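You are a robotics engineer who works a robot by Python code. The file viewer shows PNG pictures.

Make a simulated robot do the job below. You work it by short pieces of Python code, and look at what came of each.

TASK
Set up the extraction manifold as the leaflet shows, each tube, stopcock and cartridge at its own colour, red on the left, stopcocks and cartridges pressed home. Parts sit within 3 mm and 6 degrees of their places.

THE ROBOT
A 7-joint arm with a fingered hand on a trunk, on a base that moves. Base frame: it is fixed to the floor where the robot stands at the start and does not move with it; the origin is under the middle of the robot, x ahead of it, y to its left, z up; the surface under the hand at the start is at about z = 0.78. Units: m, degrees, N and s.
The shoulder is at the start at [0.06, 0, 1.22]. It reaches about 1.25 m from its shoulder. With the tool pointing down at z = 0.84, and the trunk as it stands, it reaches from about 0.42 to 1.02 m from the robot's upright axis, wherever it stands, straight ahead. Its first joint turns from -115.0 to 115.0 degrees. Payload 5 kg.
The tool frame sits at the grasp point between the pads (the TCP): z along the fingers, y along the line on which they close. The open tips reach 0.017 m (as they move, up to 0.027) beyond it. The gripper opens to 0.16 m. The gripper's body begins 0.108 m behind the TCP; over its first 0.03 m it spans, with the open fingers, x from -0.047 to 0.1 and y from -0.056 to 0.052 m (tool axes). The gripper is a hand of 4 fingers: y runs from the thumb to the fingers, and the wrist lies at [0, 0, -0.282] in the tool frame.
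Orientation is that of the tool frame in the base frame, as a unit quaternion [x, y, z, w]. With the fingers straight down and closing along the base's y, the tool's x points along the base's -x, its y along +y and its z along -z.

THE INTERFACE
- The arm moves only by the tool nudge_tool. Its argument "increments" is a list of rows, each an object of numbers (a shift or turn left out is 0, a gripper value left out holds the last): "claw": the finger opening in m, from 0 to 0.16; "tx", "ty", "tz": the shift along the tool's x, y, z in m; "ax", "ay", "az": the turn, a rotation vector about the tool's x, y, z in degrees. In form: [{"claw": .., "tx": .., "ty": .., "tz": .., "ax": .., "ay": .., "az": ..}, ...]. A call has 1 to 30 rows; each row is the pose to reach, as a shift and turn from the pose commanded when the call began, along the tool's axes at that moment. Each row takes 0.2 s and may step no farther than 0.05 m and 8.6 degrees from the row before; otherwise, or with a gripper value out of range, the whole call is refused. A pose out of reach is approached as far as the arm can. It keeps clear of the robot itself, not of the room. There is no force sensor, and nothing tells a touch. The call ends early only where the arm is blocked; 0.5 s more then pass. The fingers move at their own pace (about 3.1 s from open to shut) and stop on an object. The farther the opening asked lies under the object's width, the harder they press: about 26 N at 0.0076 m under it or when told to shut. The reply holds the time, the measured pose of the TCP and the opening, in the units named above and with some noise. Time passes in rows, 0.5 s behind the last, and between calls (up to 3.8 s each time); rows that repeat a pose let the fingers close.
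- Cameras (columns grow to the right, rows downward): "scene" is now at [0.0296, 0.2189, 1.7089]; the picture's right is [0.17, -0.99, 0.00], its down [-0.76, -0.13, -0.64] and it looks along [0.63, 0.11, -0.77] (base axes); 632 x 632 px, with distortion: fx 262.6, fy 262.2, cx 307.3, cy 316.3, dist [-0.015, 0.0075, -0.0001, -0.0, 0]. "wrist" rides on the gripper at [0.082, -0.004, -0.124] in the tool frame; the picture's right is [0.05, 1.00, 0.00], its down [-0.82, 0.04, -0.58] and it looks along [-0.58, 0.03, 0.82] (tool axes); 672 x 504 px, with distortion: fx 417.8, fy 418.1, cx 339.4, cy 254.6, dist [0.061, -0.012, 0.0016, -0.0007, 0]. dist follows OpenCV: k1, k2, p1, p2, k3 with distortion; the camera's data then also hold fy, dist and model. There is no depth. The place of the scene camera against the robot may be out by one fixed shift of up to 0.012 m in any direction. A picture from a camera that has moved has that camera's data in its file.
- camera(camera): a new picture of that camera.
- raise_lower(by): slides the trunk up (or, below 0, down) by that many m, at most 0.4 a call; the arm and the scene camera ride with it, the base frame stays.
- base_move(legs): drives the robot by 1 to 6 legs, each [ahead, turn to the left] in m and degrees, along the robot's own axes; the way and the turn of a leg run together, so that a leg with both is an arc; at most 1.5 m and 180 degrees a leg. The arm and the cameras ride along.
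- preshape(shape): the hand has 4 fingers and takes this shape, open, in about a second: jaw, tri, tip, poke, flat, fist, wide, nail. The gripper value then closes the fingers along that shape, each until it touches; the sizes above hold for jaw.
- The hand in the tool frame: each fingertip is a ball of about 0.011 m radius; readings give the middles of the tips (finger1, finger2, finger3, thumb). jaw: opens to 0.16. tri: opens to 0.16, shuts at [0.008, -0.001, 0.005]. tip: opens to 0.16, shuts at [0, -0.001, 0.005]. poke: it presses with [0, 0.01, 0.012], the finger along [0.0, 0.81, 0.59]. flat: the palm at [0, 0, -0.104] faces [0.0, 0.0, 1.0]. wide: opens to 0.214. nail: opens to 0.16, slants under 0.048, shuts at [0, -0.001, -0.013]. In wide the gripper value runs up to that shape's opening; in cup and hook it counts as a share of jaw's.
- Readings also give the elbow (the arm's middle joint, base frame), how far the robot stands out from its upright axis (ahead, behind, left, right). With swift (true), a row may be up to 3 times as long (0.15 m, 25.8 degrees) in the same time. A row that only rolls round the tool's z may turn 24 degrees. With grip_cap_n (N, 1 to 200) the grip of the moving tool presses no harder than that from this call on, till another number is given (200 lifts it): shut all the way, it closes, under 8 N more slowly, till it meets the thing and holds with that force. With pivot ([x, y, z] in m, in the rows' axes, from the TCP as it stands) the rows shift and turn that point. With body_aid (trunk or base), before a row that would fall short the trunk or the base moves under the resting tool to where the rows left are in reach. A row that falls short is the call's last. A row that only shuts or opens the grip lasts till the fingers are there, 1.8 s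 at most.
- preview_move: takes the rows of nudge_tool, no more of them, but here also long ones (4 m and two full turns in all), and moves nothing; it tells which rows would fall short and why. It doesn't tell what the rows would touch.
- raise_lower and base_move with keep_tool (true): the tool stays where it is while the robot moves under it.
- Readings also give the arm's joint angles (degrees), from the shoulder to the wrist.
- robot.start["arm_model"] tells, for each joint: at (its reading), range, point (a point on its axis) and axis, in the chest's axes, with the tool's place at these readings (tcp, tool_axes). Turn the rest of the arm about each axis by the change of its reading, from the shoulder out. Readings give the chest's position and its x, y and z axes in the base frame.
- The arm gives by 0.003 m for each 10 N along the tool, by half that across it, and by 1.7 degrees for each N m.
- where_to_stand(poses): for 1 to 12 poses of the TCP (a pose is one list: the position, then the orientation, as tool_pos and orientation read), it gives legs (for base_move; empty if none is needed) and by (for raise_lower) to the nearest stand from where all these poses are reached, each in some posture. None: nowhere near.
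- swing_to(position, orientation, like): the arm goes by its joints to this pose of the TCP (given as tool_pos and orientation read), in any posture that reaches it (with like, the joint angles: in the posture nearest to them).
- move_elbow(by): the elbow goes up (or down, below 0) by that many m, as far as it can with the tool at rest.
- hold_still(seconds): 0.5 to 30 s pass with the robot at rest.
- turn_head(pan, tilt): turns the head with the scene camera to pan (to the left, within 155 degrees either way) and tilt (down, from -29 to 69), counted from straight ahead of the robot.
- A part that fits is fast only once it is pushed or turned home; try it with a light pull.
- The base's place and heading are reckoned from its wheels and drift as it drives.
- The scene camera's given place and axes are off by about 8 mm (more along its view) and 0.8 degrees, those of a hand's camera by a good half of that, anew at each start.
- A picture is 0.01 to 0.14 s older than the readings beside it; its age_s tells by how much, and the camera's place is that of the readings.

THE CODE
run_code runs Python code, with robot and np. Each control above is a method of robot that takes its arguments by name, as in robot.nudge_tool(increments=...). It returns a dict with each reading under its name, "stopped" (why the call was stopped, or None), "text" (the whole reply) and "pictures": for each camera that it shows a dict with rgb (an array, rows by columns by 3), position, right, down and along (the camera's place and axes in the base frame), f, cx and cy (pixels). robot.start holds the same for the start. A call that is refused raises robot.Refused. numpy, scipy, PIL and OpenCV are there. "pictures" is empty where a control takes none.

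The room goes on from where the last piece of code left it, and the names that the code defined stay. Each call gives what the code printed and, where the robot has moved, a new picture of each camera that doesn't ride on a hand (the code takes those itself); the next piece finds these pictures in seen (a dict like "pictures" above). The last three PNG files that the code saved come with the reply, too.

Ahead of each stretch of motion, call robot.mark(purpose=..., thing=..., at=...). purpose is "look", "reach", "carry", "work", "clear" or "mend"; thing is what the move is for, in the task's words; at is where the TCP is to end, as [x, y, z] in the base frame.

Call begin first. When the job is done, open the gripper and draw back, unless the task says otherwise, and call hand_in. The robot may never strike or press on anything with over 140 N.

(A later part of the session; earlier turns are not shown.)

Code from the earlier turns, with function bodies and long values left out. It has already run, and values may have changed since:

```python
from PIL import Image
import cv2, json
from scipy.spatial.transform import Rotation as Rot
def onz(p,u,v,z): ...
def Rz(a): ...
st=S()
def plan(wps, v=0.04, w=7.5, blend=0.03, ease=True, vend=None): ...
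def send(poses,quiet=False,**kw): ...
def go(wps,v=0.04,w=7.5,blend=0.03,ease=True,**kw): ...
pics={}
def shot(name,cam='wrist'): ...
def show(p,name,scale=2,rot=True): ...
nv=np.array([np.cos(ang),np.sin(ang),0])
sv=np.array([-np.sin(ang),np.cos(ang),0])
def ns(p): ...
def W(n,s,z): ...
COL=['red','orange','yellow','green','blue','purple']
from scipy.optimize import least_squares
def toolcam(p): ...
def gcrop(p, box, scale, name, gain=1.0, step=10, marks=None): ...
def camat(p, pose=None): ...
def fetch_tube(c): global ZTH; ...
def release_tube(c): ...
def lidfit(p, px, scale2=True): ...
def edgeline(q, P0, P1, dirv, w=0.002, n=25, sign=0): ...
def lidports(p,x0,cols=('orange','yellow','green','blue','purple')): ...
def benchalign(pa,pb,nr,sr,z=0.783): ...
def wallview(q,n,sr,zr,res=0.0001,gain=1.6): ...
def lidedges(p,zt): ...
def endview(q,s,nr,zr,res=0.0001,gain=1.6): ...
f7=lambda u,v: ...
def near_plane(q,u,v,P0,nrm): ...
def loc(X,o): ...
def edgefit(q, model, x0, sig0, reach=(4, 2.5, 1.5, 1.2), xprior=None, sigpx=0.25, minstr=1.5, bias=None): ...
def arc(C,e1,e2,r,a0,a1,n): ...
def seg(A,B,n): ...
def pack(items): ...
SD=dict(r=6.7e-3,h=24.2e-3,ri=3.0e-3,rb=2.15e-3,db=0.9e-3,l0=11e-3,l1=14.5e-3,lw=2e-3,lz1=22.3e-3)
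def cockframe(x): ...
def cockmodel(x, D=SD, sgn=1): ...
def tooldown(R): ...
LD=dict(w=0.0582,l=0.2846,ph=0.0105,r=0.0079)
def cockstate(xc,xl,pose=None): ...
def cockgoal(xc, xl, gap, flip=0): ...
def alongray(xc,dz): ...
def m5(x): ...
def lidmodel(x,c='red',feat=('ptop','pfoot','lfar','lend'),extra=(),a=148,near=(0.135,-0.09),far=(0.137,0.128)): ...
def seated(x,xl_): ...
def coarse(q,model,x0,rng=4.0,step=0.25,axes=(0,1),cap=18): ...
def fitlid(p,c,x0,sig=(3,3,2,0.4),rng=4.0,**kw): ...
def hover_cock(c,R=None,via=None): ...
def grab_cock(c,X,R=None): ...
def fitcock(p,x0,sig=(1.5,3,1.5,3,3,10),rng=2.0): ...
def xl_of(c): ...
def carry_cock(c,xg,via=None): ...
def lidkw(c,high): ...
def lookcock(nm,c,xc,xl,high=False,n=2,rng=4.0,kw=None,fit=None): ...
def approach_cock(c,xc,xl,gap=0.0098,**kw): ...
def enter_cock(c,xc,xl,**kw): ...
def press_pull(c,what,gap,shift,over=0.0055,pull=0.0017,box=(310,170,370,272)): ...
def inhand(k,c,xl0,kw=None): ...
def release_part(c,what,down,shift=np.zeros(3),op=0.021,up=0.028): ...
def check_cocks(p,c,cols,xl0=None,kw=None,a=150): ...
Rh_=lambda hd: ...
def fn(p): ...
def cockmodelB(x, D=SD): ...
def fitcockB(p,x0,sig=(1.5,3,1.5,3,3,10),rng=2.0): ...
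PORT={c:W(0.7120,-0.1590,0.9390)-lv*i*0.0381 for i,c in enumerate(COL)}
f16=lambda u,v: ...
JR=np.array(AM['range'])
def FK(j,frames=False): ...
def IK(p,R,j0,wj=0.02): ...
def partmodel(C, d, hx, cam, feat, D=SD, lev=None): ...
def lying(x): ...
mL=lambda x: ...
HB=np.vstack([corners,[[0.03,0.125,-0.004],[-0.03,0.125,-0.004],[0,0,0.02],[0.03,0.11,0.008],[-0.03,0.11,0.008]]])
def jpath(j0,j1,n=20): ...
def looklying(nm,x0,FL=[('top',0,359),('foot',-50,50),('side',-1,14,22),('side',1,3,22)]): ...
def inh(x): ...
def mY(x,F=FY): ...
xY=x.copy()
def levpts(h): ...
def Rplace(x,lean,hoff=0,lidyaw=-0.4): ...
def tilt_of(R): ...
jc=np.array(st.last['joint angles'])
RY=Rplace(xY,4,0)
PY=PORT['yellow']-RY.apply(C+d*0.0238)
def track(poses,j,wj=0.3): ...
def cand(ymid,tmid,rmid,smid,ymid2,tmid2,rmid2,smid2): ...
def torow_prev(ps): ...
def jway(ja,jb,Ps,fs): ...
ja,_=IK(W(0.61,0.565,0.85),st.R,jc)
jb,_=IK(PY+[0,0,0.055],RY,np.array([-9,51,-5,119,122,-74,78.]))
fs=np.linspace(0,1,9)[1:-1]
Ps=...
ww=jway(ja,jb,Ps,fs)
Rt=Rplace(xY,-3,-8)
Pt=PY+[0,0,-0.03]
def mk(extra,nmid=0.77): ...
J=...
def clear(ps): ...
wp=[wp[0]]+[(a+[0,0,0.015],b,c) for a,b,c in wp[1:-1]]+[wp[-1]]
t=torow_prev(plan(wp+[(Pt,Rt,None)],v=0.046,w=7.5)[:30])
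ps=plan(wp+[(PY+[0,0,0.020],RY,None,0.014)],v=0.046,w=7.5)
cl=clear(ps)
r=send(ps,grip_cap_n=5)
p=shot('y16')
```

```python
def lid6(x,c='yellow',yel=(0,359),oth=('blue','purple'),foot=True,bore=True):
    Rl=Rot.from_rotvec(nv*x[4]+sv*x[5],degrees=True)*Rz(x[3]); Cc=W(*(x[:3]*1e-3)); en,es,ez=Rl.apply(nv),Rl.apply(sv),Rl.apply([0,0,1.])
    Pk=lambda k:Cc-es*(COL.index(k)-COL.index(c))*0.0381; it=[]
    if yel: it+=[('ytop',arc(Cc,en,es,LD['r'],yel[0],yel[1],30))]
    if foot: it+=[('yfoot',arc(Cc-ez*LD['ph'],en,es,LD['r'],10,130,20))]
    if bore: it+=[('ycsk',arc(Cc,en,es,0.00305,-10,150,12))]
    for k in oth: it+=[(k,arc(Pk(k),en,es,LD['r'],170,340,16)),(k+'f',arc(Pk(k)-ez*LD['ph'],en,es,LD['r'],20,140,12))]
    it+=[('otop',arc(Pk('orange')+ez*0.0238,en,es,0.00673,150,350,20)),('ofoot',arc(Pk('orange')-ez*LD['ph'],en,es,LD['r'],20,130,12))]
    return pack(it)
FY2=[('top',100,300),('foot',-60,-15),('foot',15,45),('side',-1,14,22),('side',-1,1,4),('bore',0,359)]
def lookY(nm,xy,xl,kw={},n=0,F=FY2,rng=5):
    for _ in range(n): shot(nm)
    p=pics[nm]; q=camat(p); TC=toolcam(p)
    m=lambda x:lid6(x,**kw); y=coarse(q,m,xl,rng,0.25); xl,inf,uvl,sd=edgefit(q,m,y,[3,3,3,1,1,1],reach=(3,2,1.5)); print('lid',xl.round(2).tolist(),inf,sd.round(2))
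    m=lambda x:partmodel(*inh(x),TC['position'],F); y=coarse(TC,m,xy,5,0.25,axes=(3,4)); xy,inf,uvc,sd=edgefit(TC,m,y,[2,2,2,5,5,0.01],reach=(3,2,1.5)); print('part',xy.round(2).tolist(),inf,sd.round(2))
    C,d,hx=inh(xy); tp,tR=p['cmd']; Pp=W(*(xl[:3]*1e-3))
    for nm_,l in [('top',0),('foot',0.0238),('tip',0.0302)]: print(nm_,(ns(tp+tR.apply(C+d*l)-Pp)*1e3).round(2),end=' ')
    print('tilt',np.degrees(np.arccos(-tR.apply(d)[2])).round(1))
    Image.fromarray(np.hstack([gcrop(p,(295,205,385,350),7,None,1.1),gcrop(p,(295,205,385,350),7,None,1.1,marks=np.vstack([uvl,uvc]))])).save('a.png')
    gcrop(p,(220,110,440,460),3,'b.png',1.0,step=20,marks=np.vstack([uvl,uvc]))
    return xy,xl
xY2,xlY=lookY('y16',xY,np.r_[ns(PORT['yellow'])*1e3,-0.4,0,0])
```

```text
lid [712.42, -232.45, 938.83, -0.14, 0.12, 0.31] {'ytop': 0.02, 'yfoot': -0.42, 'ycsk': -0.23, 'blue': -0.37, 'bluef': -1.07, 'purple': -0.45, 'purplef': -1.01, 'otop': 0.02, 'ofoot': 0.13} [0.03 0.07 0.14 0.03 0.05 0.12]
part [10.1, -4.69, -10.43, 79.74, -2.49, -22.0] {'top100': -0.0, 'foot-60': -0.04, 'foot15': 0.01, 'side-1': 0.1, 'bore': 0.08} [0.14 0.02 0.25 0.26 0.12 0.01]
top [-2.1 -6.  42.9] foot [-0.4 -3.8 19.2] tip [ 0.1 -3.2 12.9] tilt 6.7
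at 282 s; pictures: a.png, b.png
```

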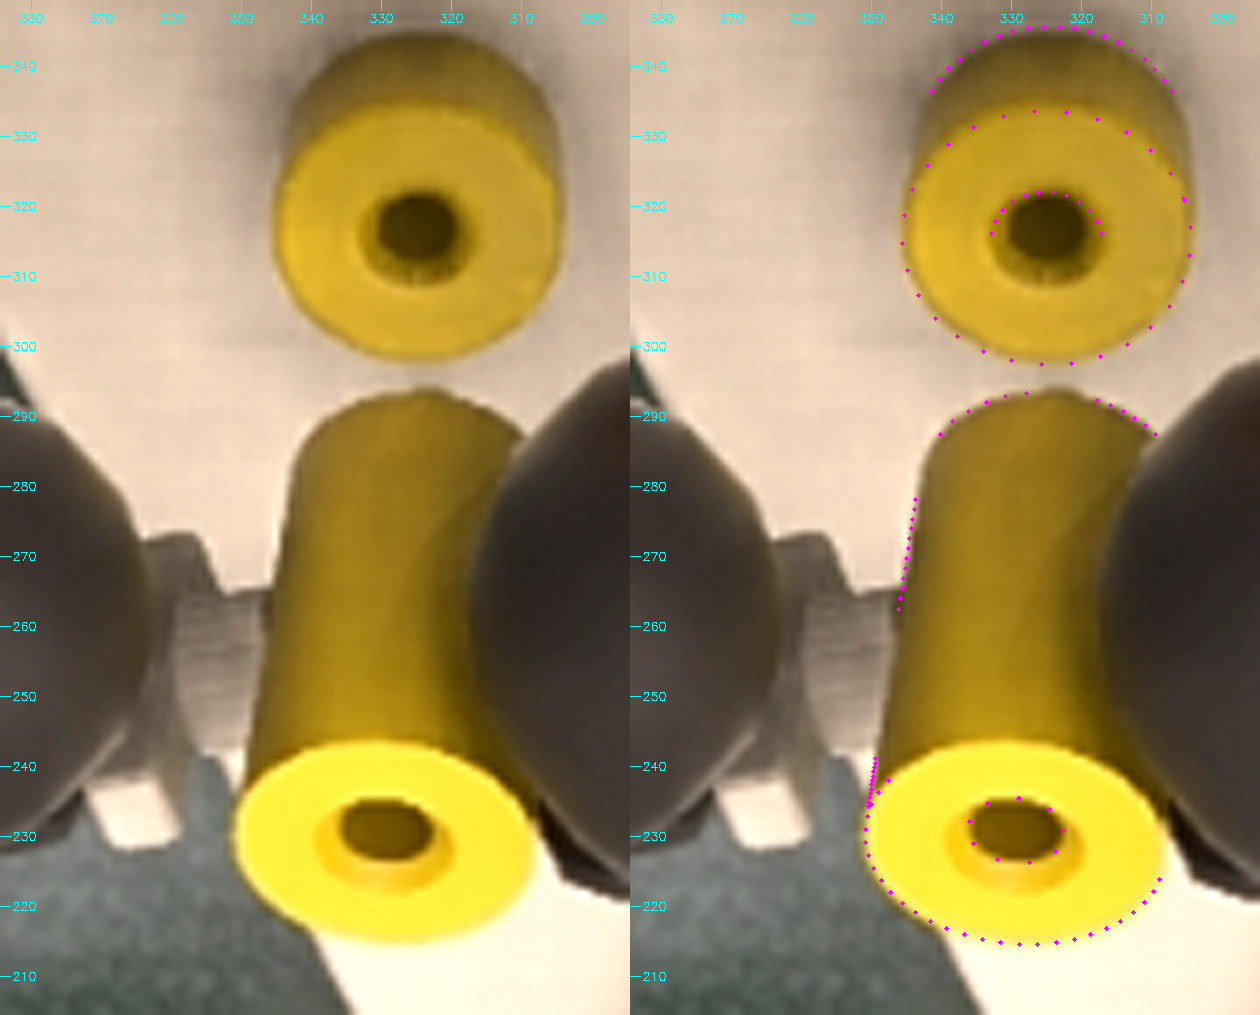

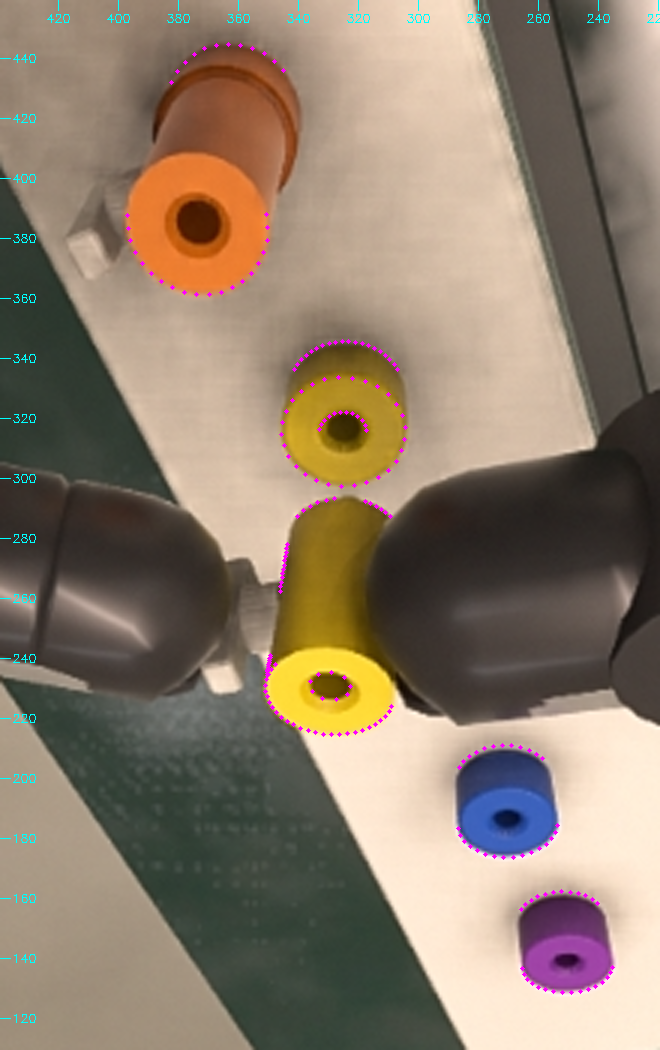

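```python
def lin(p,g=2.2):
    q=dict(p); q['rgb']=((p['rgb'].astype(np.float32)/255)**g*255); return q
for nm,x0 in [('y15',xY),('y16',xY2)]:
  for g in (1.0,1.6,2.2):
    p=lin(pics[nm],g); TC=toolcam(p)
    F=[('top',0,359),('foot',-60,-15),('foot',15,45),('side',-1,14,22),('bore',0,359)]
    m=lambda x:partmodel(*inh(x),TC['position'],F); xy,inf,uvc,sd=edgefit(TC,m,x0,[3,3,3,5,5,0.01],reach=(2,1.5),minstr=0.5); print(nm,g,xy.round(2).tolist(),inf)
    # with a free radius offset
    def m2(x):
        D=dict(SD); D['r']=SD['r']+x[6]*1e-3; return partmodel(*inh(x),TC['position'],F[:4],D)
    xy,inf,uvc,sd=edgefit(TC,m2,np.r_[x0,0],[3,3,3,5,5,0.01,0.3],reach=(2,1.5),minstr=0.5); print('     free r',xy.round(2).tolist())
for g in (1.0,1.6,2.2):
    q=camat(lin(pics['y16'],g)); xl,inf,uvl,sd=edgefit(q,lid6,xlY,[3,3,3,1,1,1],reach=(2,1.5),minstr=0.5); print(g,xl.round(2).tolist(),inf)
print(pics['y16']['rgb'][229,300:356:2].tolist())
```

```text
y15 1.0 [10.57, -4.52, -12.44, 77.16, -0.85, -22.0] {'top0': -0.0, 'foot-60': 0.06, 'foot15': 0.04, 'side-1': 0.01, 'bore': 0.18}
     free r [9.96, -4.51, -11.45, 77.55, -0.92, -22.0, 0.08]
y15 1.6 [10.25, -4.52, -11.96, 77.29, -0.82, -22.0] {'top0': 0.01, 'foot-60': 0.07, 'foot15': 0.03, 'side-1': -0.03, 'bore': 0.08}
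     free r [10.01, -4.51, -11.56, 77.47, -0.85, -22.0, 0.03]
y15 2.2 [10.04, -4.51, -11.66, 77.31, -0.87, -22.0] {'top0': 0.02, 'foot-60': 0.06, 'foot15': 0.04, 'side-1': -0.02, 'bore': -0.03}
     free r [9.85, -4.5, -11.35, 77.46, -0.89, -22.0, 0.02]
y16 1.0 [10.12, -4.68, -10.45, 79.77, -2.5, -22.0] {'top0': 0.01, 'foot-60': -0.02, 'foot15': 0.02, 'side-1': 0.05, 'bore': 0.09}
     free r [10.04, -4.68, -10.31, 79.83, -2.52, -22.0, 0.01]
y16 1.6 [10.27, -4.7, -10.65, 79.79, -2.45, -22.0] {'top0': 0.01, 'foot-60': -0.02, 'foot15': 0.01, 'side-1': 0.04, 'bore': 0.06}
     free r [10.21, -4.7, -10.53, 79.85, -2.47, -22.0, 0.01]
y16 2.2 [10.36, -4.72, -10.76, 79.83, -2.41, -22.0] {'top0': 0.0, 'foot-60': -0.01, 'foot15': 0.0, 'side-1': 0.0, 'bore': -0.01}
     free r [10.36, -4.72, -10.74, 79.86, -2.42, -22.0, 0.0]
1.0 [712.42, -232.43, 938.85, -0.14, 0.12, 0.33] {'ytop': 0.1, 'yfoot': -0.42, 'ycsk': -0.22, 'blue': -0.37, 'bluef': -1.08, 'purple': -0.45, 'purplef': -1.01, 'otop': 0.02, 'ofoot': 0.12}
1.6 [712.44, -232.39, 938.97, -0.15, 0.17, 0.31] {'ytop': -0.0, 'yfoot': -0.33, 'ycsk': 0.17, 'blue': -0.32, 'bluef': -0.95, 'purple': -0.36, 'purplef': -0.91, 'otop': 0.09, 'ofoot': 0.09}
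2.2 [712.46, -232.36, 939.02, -0.15, 0.18, 0.28] {'ytop': 0.04, 'yfoot': -0.28, 'ycsk': 0.43, 'blue': -0.27, 'bluef': -0.86, 'purple': -0.32, 'purplef': -0.77, 'otop': 0.08, 'ofoot': 0.05}
[[86, 76, 62], [68, 58, 45], [28, 17, 10], [71, 57, 37], [248, 217, 128], [252, 212, 54], [255, 215, 49], [255, 216, 51], [254, 215, 50], [255, 216, 52], [220, 176, 20], [198, 157, 22], [95, 63, 0], [94, 67, 0], [101, 75, 0], [106, 79, 1], [109, 80, 0], [120, 87, 0], [225, 182, 28], [235, 189, 11], [254, 213, 44], [255, 219, 54], [255, 220, 56], [255, 220, 57], [254, 220, 57], [248, 222, 97], [119, 113, 82], [112, 113, 108]]
at 282 s; pictures: none, as the robot has not moved
```

```python
def lookY(nm,xy,xl,kw={},n=0,F=[('top',0,359),('foot',-60,-15),('foot',15,45),('side',-1,14,22),('bore',0,359)],rng=3):
    for _ in range(n): shot(nm)
    p=pics[nm]; q=camat(lin(p)); TC=toolcam(lin(p))
    m=lambda x:lid6(x,**kw); y=coarse(camat(p),m,xl,rng,0.25); xl,inf,uvl,sd=edgefit(q,m,y,[3,3,1,0.3,0.3,0.3],reach=(3,2,1.5),minstr=0.5,xprior=np.r_[y[:2],xl[2:]]); print('lid',xl.round(2).tolist(),inf,sd.round(2))
    m=lambda x:partmodel(*inh(x),TC['position'],F); y=coarse(toolcam(p),m,xy,4,0.25,axes=(3,4)); xy,inf,uvc,sd=edgefit(TC,m,y,[2,2,2,5,5,0.01],reach=(3,2,1.5),minstr=0.5); print('part',xy.round(2).tolist(),inf,sd.round(2))
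    C,d,hx=inh(xy); tp,tR=p['cmd']; Pp=W(*(xl[:3]*1e-3))
    for nm_,l in [('top',0),('foot',0.0238),('tip',0.0302)]: print(nm_,(ns(tp+tR.apply(C+d*l)-Pp)*1e3).round(2),end=' ')
    print('tilt',np.degrees(np.arccos(-tR.apply(d)[2])).round(1))
    Image.fromarray(np.hstack([gcrop(p,(295,205,385,335),8,None,1.1),gcrop(p,(295,205,385,335),8,None,1.1,marks=np.vstack([uvl,uvc]))])).save('a.png')
    gcrop(p,(220,80,440,460),3,'b.png',1.0,step=20,marks=np.vstack([uvl,uvc]))
    return xy,xl
xY2,xlY=lookY('y16',xY2,xlY)
RY2=Rplace(xY2,xY2[3]-75,0); C,d,hx=inh(xY2); Pp=W(*(xlY[:3]*1e-3)); P2=Pp+[0,0,0.0028]-RY2.apply(C+d*0.0302)
print(tilt_of(RY2),(P2-st.p)*1e3,[ (ns(P2+RY2.apply(h)-Pp)*1e3).round().tolist() for h in HB[[0,2]]])
r=go([(P2+[0,0,0.003],RY2,None,0.005),(P2,RY2,None,0.003)],blend=0.002)
xY3,xlY3=lookY('y17',xY2,xlY,dict(yel=(-30,170),bore=False),n=2,F=[('top',0,359),('foot',-70,-35),('side',-1,14,22),('bore',0,359)])
```

```text
lid [712.46, -232.36, 939.02, -0.15, 0.17, 0.28] {'ytop': 0.04, 'yfoot': -0.28, 'ycsk': 0.43, 'blue': -0.27, 'bluef': -0.86, 'purple': -0.32, 'purplef': -0.77, 'otop': 0.08, 'ofoot': 0.05} [0.03 0.05 0.11 0.03 0.04 0.1 ]
part [10.36, -4.72, -10.76, 79.83, -2.41, -22.0] {'top0': 0.0, 'foot-60': -0.01, 'foot15': 0.0, 'side-1': 0.0, 'bore': -0.01} [0.1  0.02 0.16 0.12 0.1  0.01]
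top [-2.  -5.9 43. ] foot [-0.3 -3.6 19.4] tip [ 0.1 -3.  13. ] tilt 6.8
[75.  85.3  2.4] [-0.53675924  3.27616583 -9.76235746] [[87.0, 79.0, 0.0], [-13.0, 120.0, 5.0]]
t 283.5 pos [0.7424, -0.0065, 0.9596] err mm [-1.   0.3  0.3] deg [-0.19  0.08 -0.25] w 0.0129 j [-34.5, 61.5, -33.9, 117.0, 141.9, -58.7, 60.1]
lid [712.33, -232.45, 938.71, -0.19, 0.19, 0.38] {'ytop': -0.26, 'yfoot': -0.18, 'blue': -0.67, 'bluef': -0.53, 'purple': -0.67, 'purplef': -0.63, 'otop': -0.13, 'ofoot': 0.24} [0.04 0.07 0.13 0.03 0.05 0.1 ]
part [10.6, -4.6, -11.14, 79.62, -2.7, -22.0] {'top0': 0.02, 'foot-70': 0.05, 'side-1': 0.02, 'bore': -0.02} [0.15 0.02 0.23 0.16 0.14 0.01]
top [-0.8 -1.9 33.5] foot [ 0.  -0.2  9.8] tip [0.3 0.3 3.4] tilt 4.6
at 284 s; pictures: scene, a.png, b.png
```

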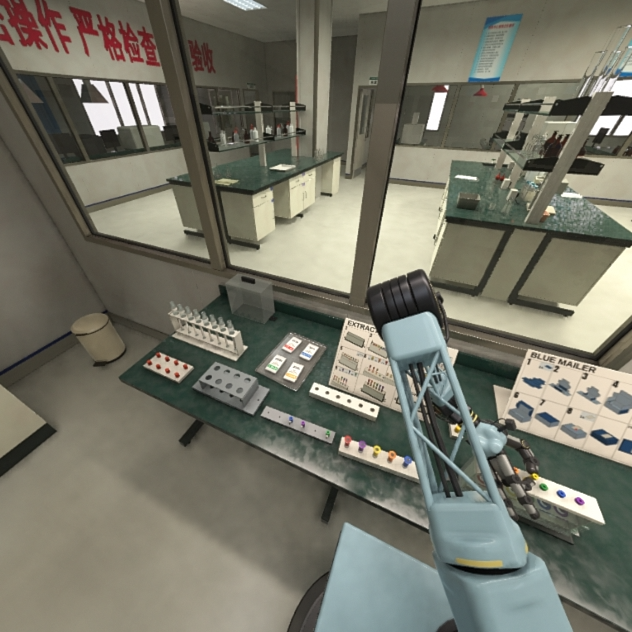

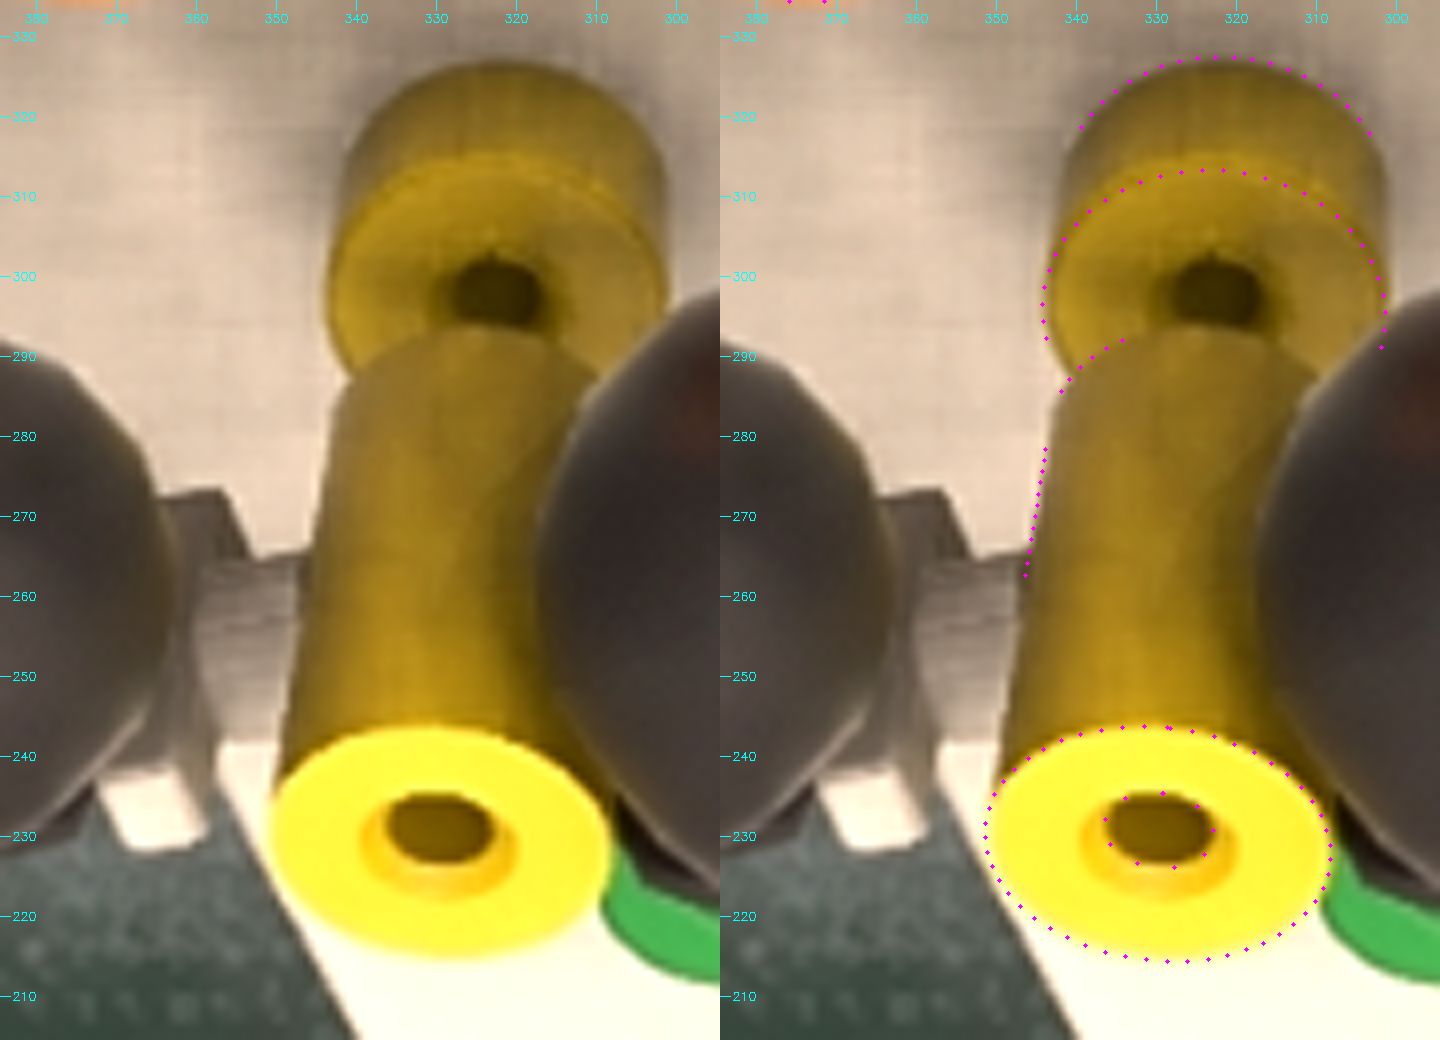

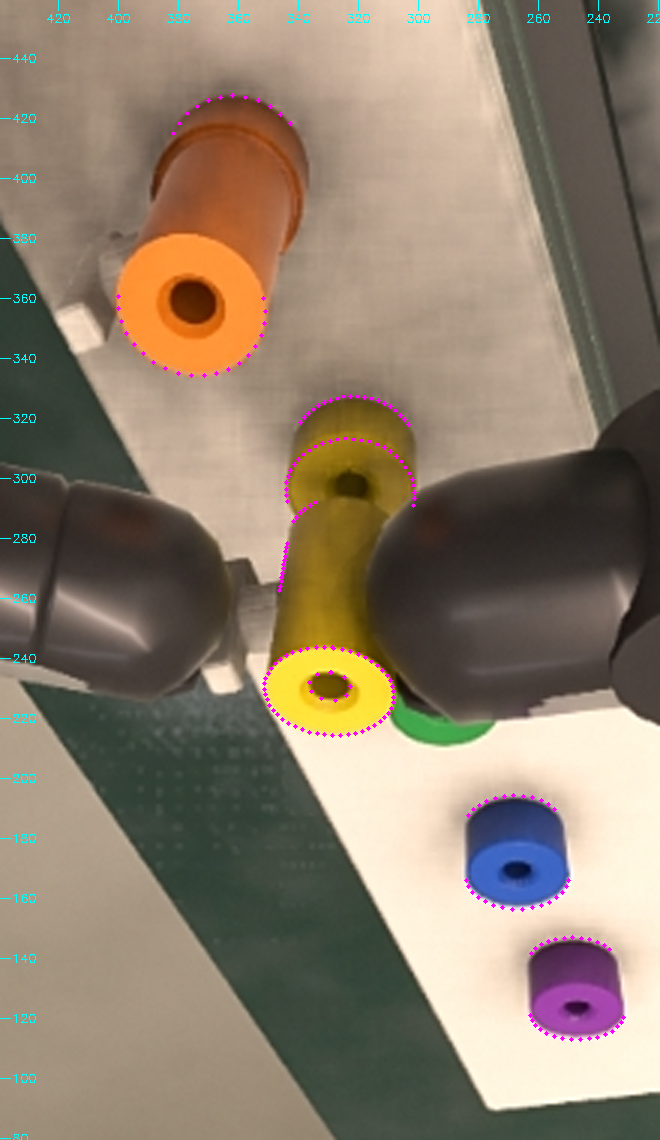

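```python
p0=st.p.copy()
r=send([(p0+W(-0.0002,-0.0001,-0.0015),st.R,None),(p0+W(-0.0002,-0.0001,-0.004),st.R,None),(p0+W(0,0.0002,-0.0068),st.R,None),(p0+W(0.0001,0.0004,-0.009),st.R,None)]); print(r['fingertips'])
xY4,xlY4=lookY('y18',xY3,xlY3,dict(yel=None,bore=False),n=2,F=[('top',0,359),('foot',-70,30),('side',-1,14,22),('bore',0,359)])
```

```text
t 284.8 pos [0.7444, -0.0061, 0.9505] err mm [1.  0.2 0.2] deg [-0.2   0.06 -0.13] w 0.013 j [-34.3, 62.4, -33.4, 116.4, 142.1, -58.6, 60.5]
[[0.0308, 0.1101, -0.0035], [0.0001, 0.0158, -0.0108], [-0.0298, 0.1102, -0.0043], [0.0011, -0.0208, -0.0137]]
lid [711.73, -233.49, 938.37, -0.17, 0.13, 0.32] {'yfoot': -0.31, 'blue': -0.52, 'bluef': -0.67, 'purple': -0.65, 'purplef': -0.78, 'otop': -0.08, 'ofoot': 0.22} [0.04 0.08 0.12 0.03 0.04 0.12]
part [10.77, -4.47, -11.66, 77.77, -2.42, -22.0] {'top0': -0.0, 'foot-70': -0.0, 'side-1': 0.09, 'bore': 0.03} [0.11 0.02 0.16 0.13 0.11 0.01]
top [-0.  -0.  25.2] foot [0.4 1.  1.4] tip [ 0.5  1.3 -5. ] tilt 2.8
at 285 s; pictures: scene, a.png, b.png
```

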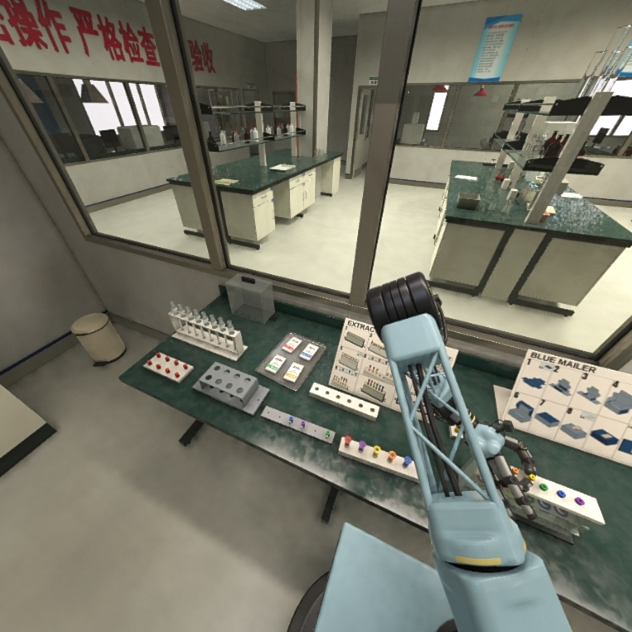

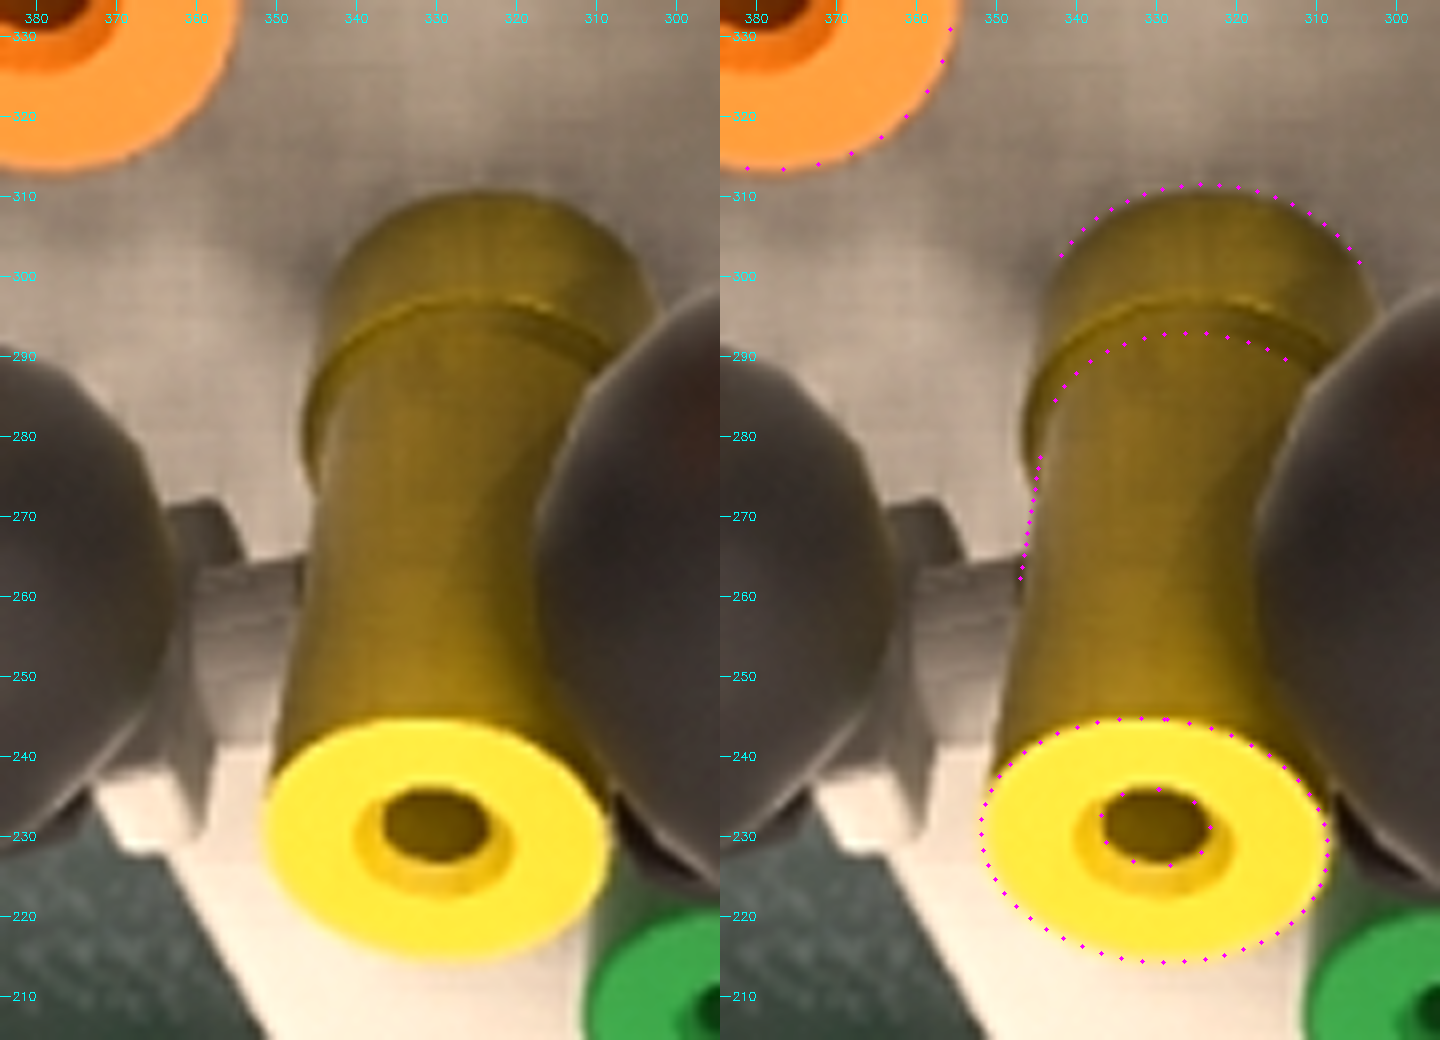

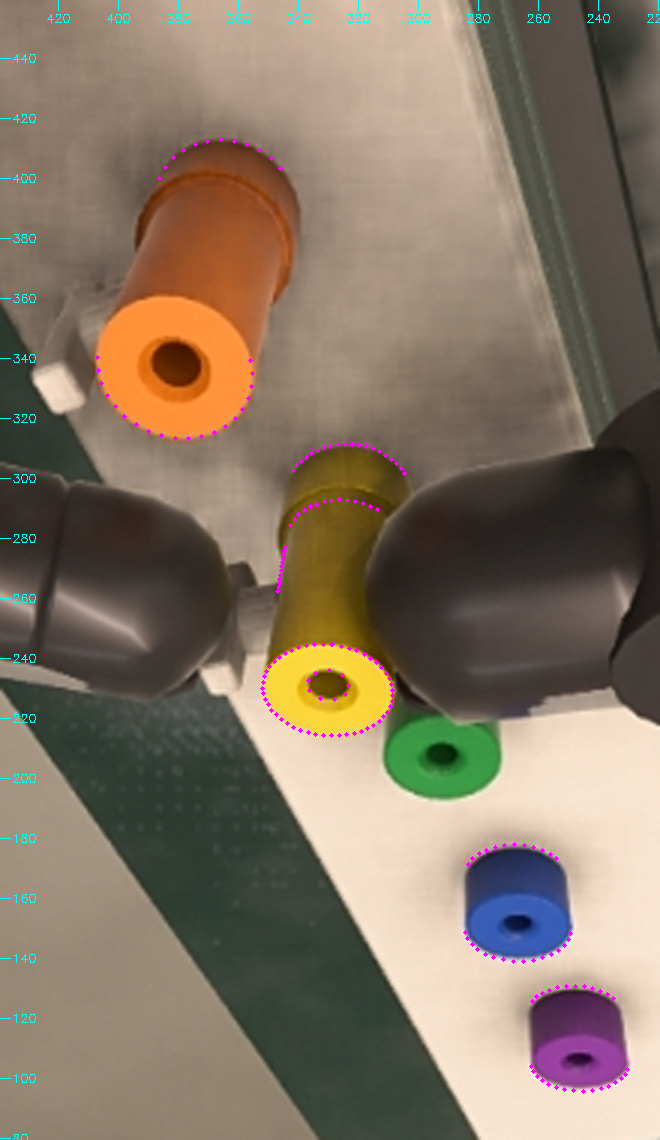

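```python
p=pics['y18']; q=camat(p); tp,tR=p['cmd']; C,d,hx=inh(xY4); T=tp+tR.apply(C+d*0.0046)
def whitec(p,uv,rad=9):
    u,v=int(uv[0]),int(uv[1]); im=cv2.resize(p['rgb'][v-rad:v+rad+1,u-rad:u+rad+1],None,fx=8,fy=8,interpolation=cv2.INTER_CUBIC).astype(float).min(2)
    c=im[rad*8+4,rad*8+4]; m=(im>c-22).astype(np.uint8); m=cv2.morphologyEx(m,cv2.MORPH_OPEN,np.ones((15,15),np.uint8)); n,l=cv2.connectedComponents(m); yy,xx=np.nonzero(l==l[rad*8+4,rad*8+4])
    return u-rad+(xx.mean()+0.5)/8-0.5, v-rad+(yy.mean()+0.5)/8-0.5, len(xx)/64
print(whitec(p,(367,233)),whitec(p,(420,330)))
for uv in [(366.7,233.2)]:
    L=onz(q,*uv,T[2]); v_=ns(L-T)*1e3; print('yellow',v_.round(2),np.degrees(np.arctan2(-v_[1],-v_[0])).round(1))
To=W(*(xlY4[:3]*1e-3))+sv*0.0381+[0,0,0.0238-0.0046]; uv=whitec(p,(420,330))[:2]; v_=ns(onz(q,*uv,To[2])-To)*1e3; print('orange',v_.round(2),np.degrees(np.arctan2(-v_[1],-v_[0])).round(1))
gcrop(p,(340,210,440,370),7,'a.png',1.0)
```

```text
(np.float64(364.44866681859617), np.float64(230.93544895168642), 102.84375) (np.float64(420.40326590487956), np.float64(329.4845197652872), 126.484375)
yellow [-12.7   1.1   0. ] -5.0
orange [-12.9  -0.3   0. ] 1.3
at 285 s; pictures: a.png
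```

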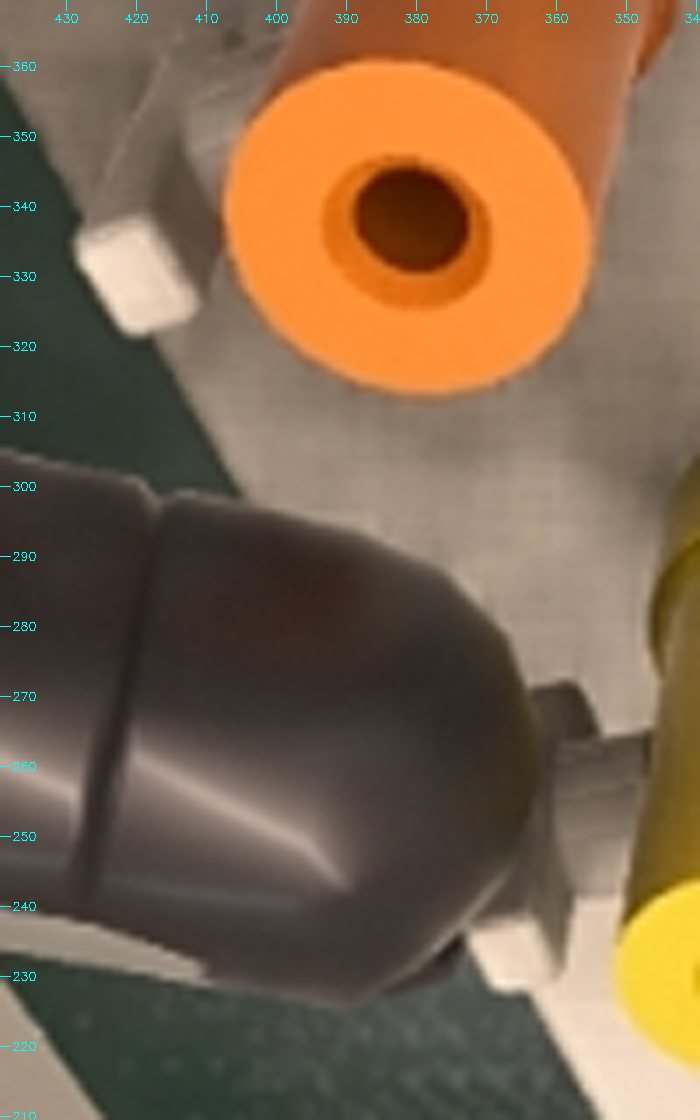

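```python
C,d,hx=inh(xY4); piv=st.p+st.R.apply(C+d*0.012); p0=st.p.copy(); R0y=st.R
rows=[(piv+Rz(a).apply(p0-piv)+[0,0,-dz],Rz(a)*R0y,None) for a,dz in [(1.5,0.0002),(3.2,0.0005),(4.0,0.0007)]]
r=send(rows,grip_cap_n=12); print(r['fingertips'])
xY5,xlY5=lookY('y19',xY4,xlY4,dict(yel=None,bore=False),n=2,F=[('top',0,359),('foot',-70,30),('side',-1,14,22),('bore',0,359)])
gcrop(pics['y19'],(340,210,440,370),7,'b.png',1.0)
```

```text
t 285.9 pos [0.7441, -0.0059, 0.9504] err mm [0.1 0.8 0.8] deg [0.17 0.13 0.08] w 0.0125 j [-36.8, 62.4, -34.7, 119.0, 139.5, -54.8, 61.8]
[[0.0302, 0.0956, 0.0041], [0.0009, 0.0151, -0.0122], [-0.0293, 0.0954, 0.0039], [-0.0002, -0.0221, -0.0138]]
lid [712.01, -234.48, 937.9, -0.12, 0.09, 0.64] {'yfoot': -0.35, 'blue': -0.54, 'bluef': -0.65, 'purple': -0.66, 'purplef': -0.78, 'otop': -0.04, 'ofoot': 0.21} [0.04 0.08 0.13 0.03 0.04 0.14]
part [10.96, -5.18, -11.74, 76.1, -1.92, -22.0] {'top0': 0.01, 'foot-70': 0.05, 'side-1': 0.22, 'bore': -0.13} [0.12 0.02 0.18 0.13 0.15 0.01]
top [ 0.4  0.7 25.1] foot [0.4 1.2 1.3] tip [ 0.3  1.4 -5.1] tilt 1.2
at 286 s; pictures: scene, a.png, b.png
```

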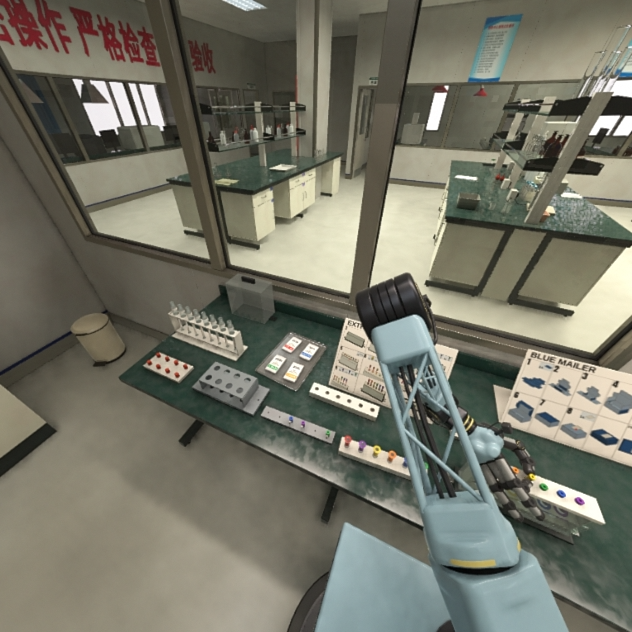

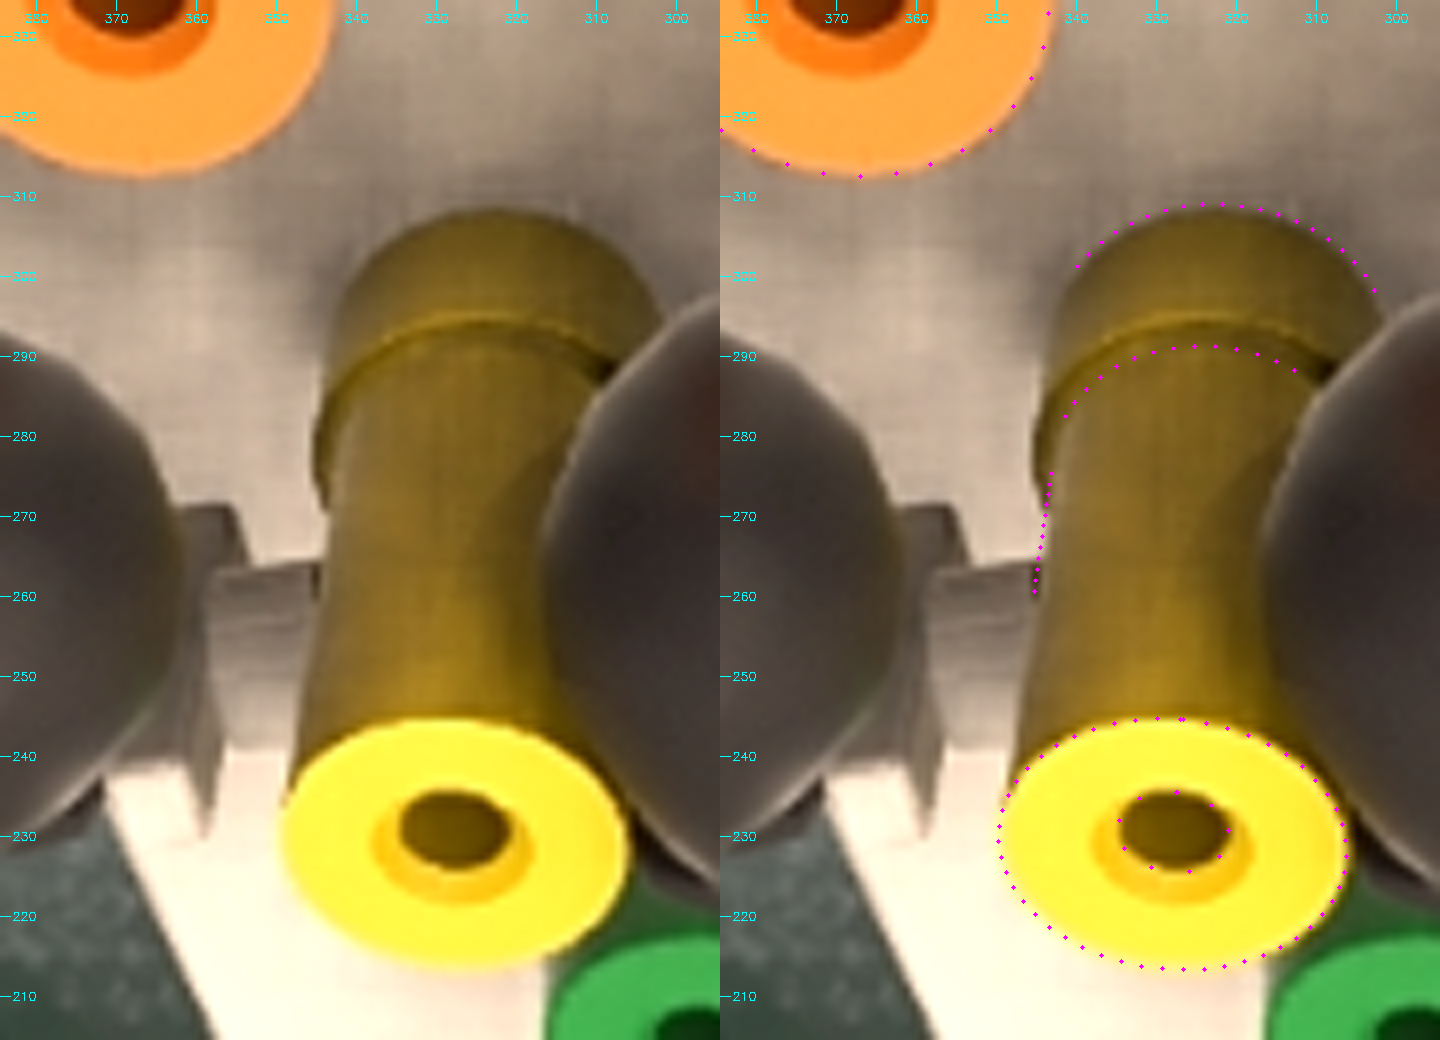

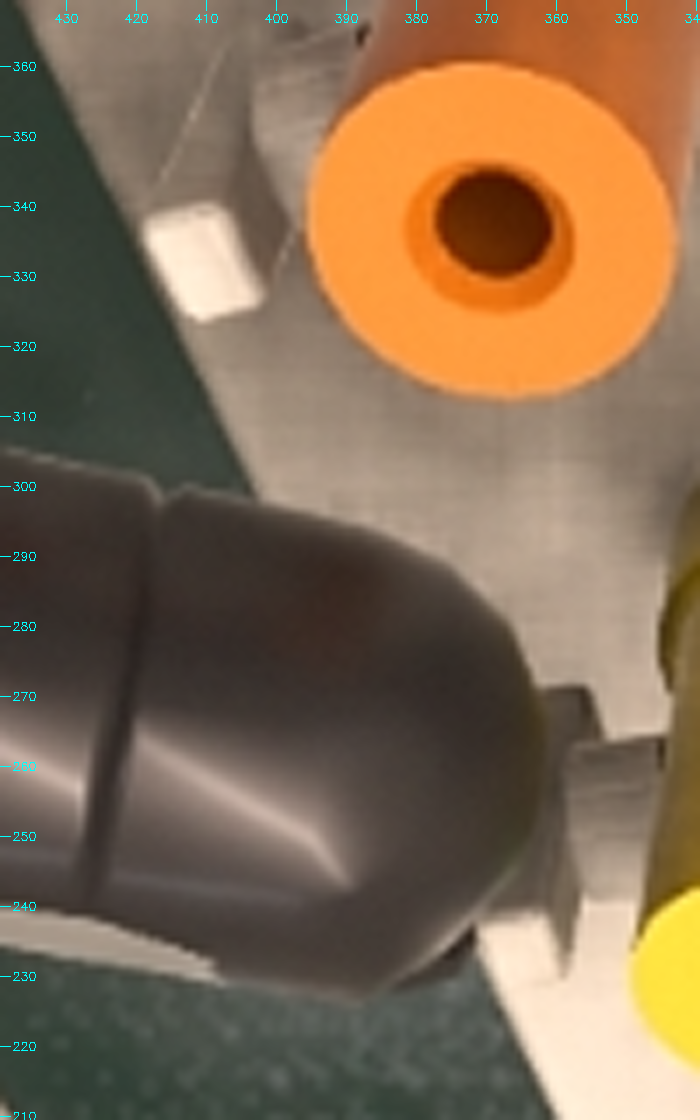

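```python
robot.mark(purpose='work',thing='yellow stopcock (press home)',at=list(st.p-[0,0,0.005]))
p0=st.p.copy()
r=send([(p0+[0,0,-0.005*f],st.R,None) for f in (0.25,0.55,0.8,1.0,1.0)]); print(r['fingertips'])
xY6,xlY6=lookY('y20',xY5,xlY5+[0,0,-2,0,0,0],dict(yel=None,bore=False),n=2,F=[('top',0,359),('foot',-70,30),('side',-1,14,22),('bore',0,359)])
```

```text
t 287.0 pos [0.7426, -0.0064, 0.9482] err mm [-1.4  0.3  3.6] deg [-0.12  0.   -0.22] w 0.0126 j [-36.7, 62.8, -34.6, 118.7, 139.6, -54.9, 62.0]
[[0.03, 0.0946, 0.0035], [0.0007, 0.016, -0.0117], [-0.0301, 0.0941, 0.004], [0.0002, -0.0215, -0.0134]]
lid [711.78, -234.33, 934.98, -0.23, 0.01, 0.5] {'yfoot': -0.37, 'blue': -0.56, 'bluef': -0.7, 'purple': -0.67, 'purplef': -0.76, 'otop': -0.05, 'ofoot': 0.23} [0.04 0.07 0.12 0.03 0.04 0.13]
part [12.24, -5.26, -12.6, 78.2, 0.36, -22.0] {'top0': -0.1, 'foot-70': -0.03, 'side-1': 0.32, 'bore': 0.37} [0.33 0.04 0.49 0.33 0.2  0.01]
top [ 0.9  1.  24.5] foot [0.2 2.6 0.8] tip [ 0.1  3.1 -5.6] tilt 4.2
at 287 s; pictures: scene, a.png, b.png
```

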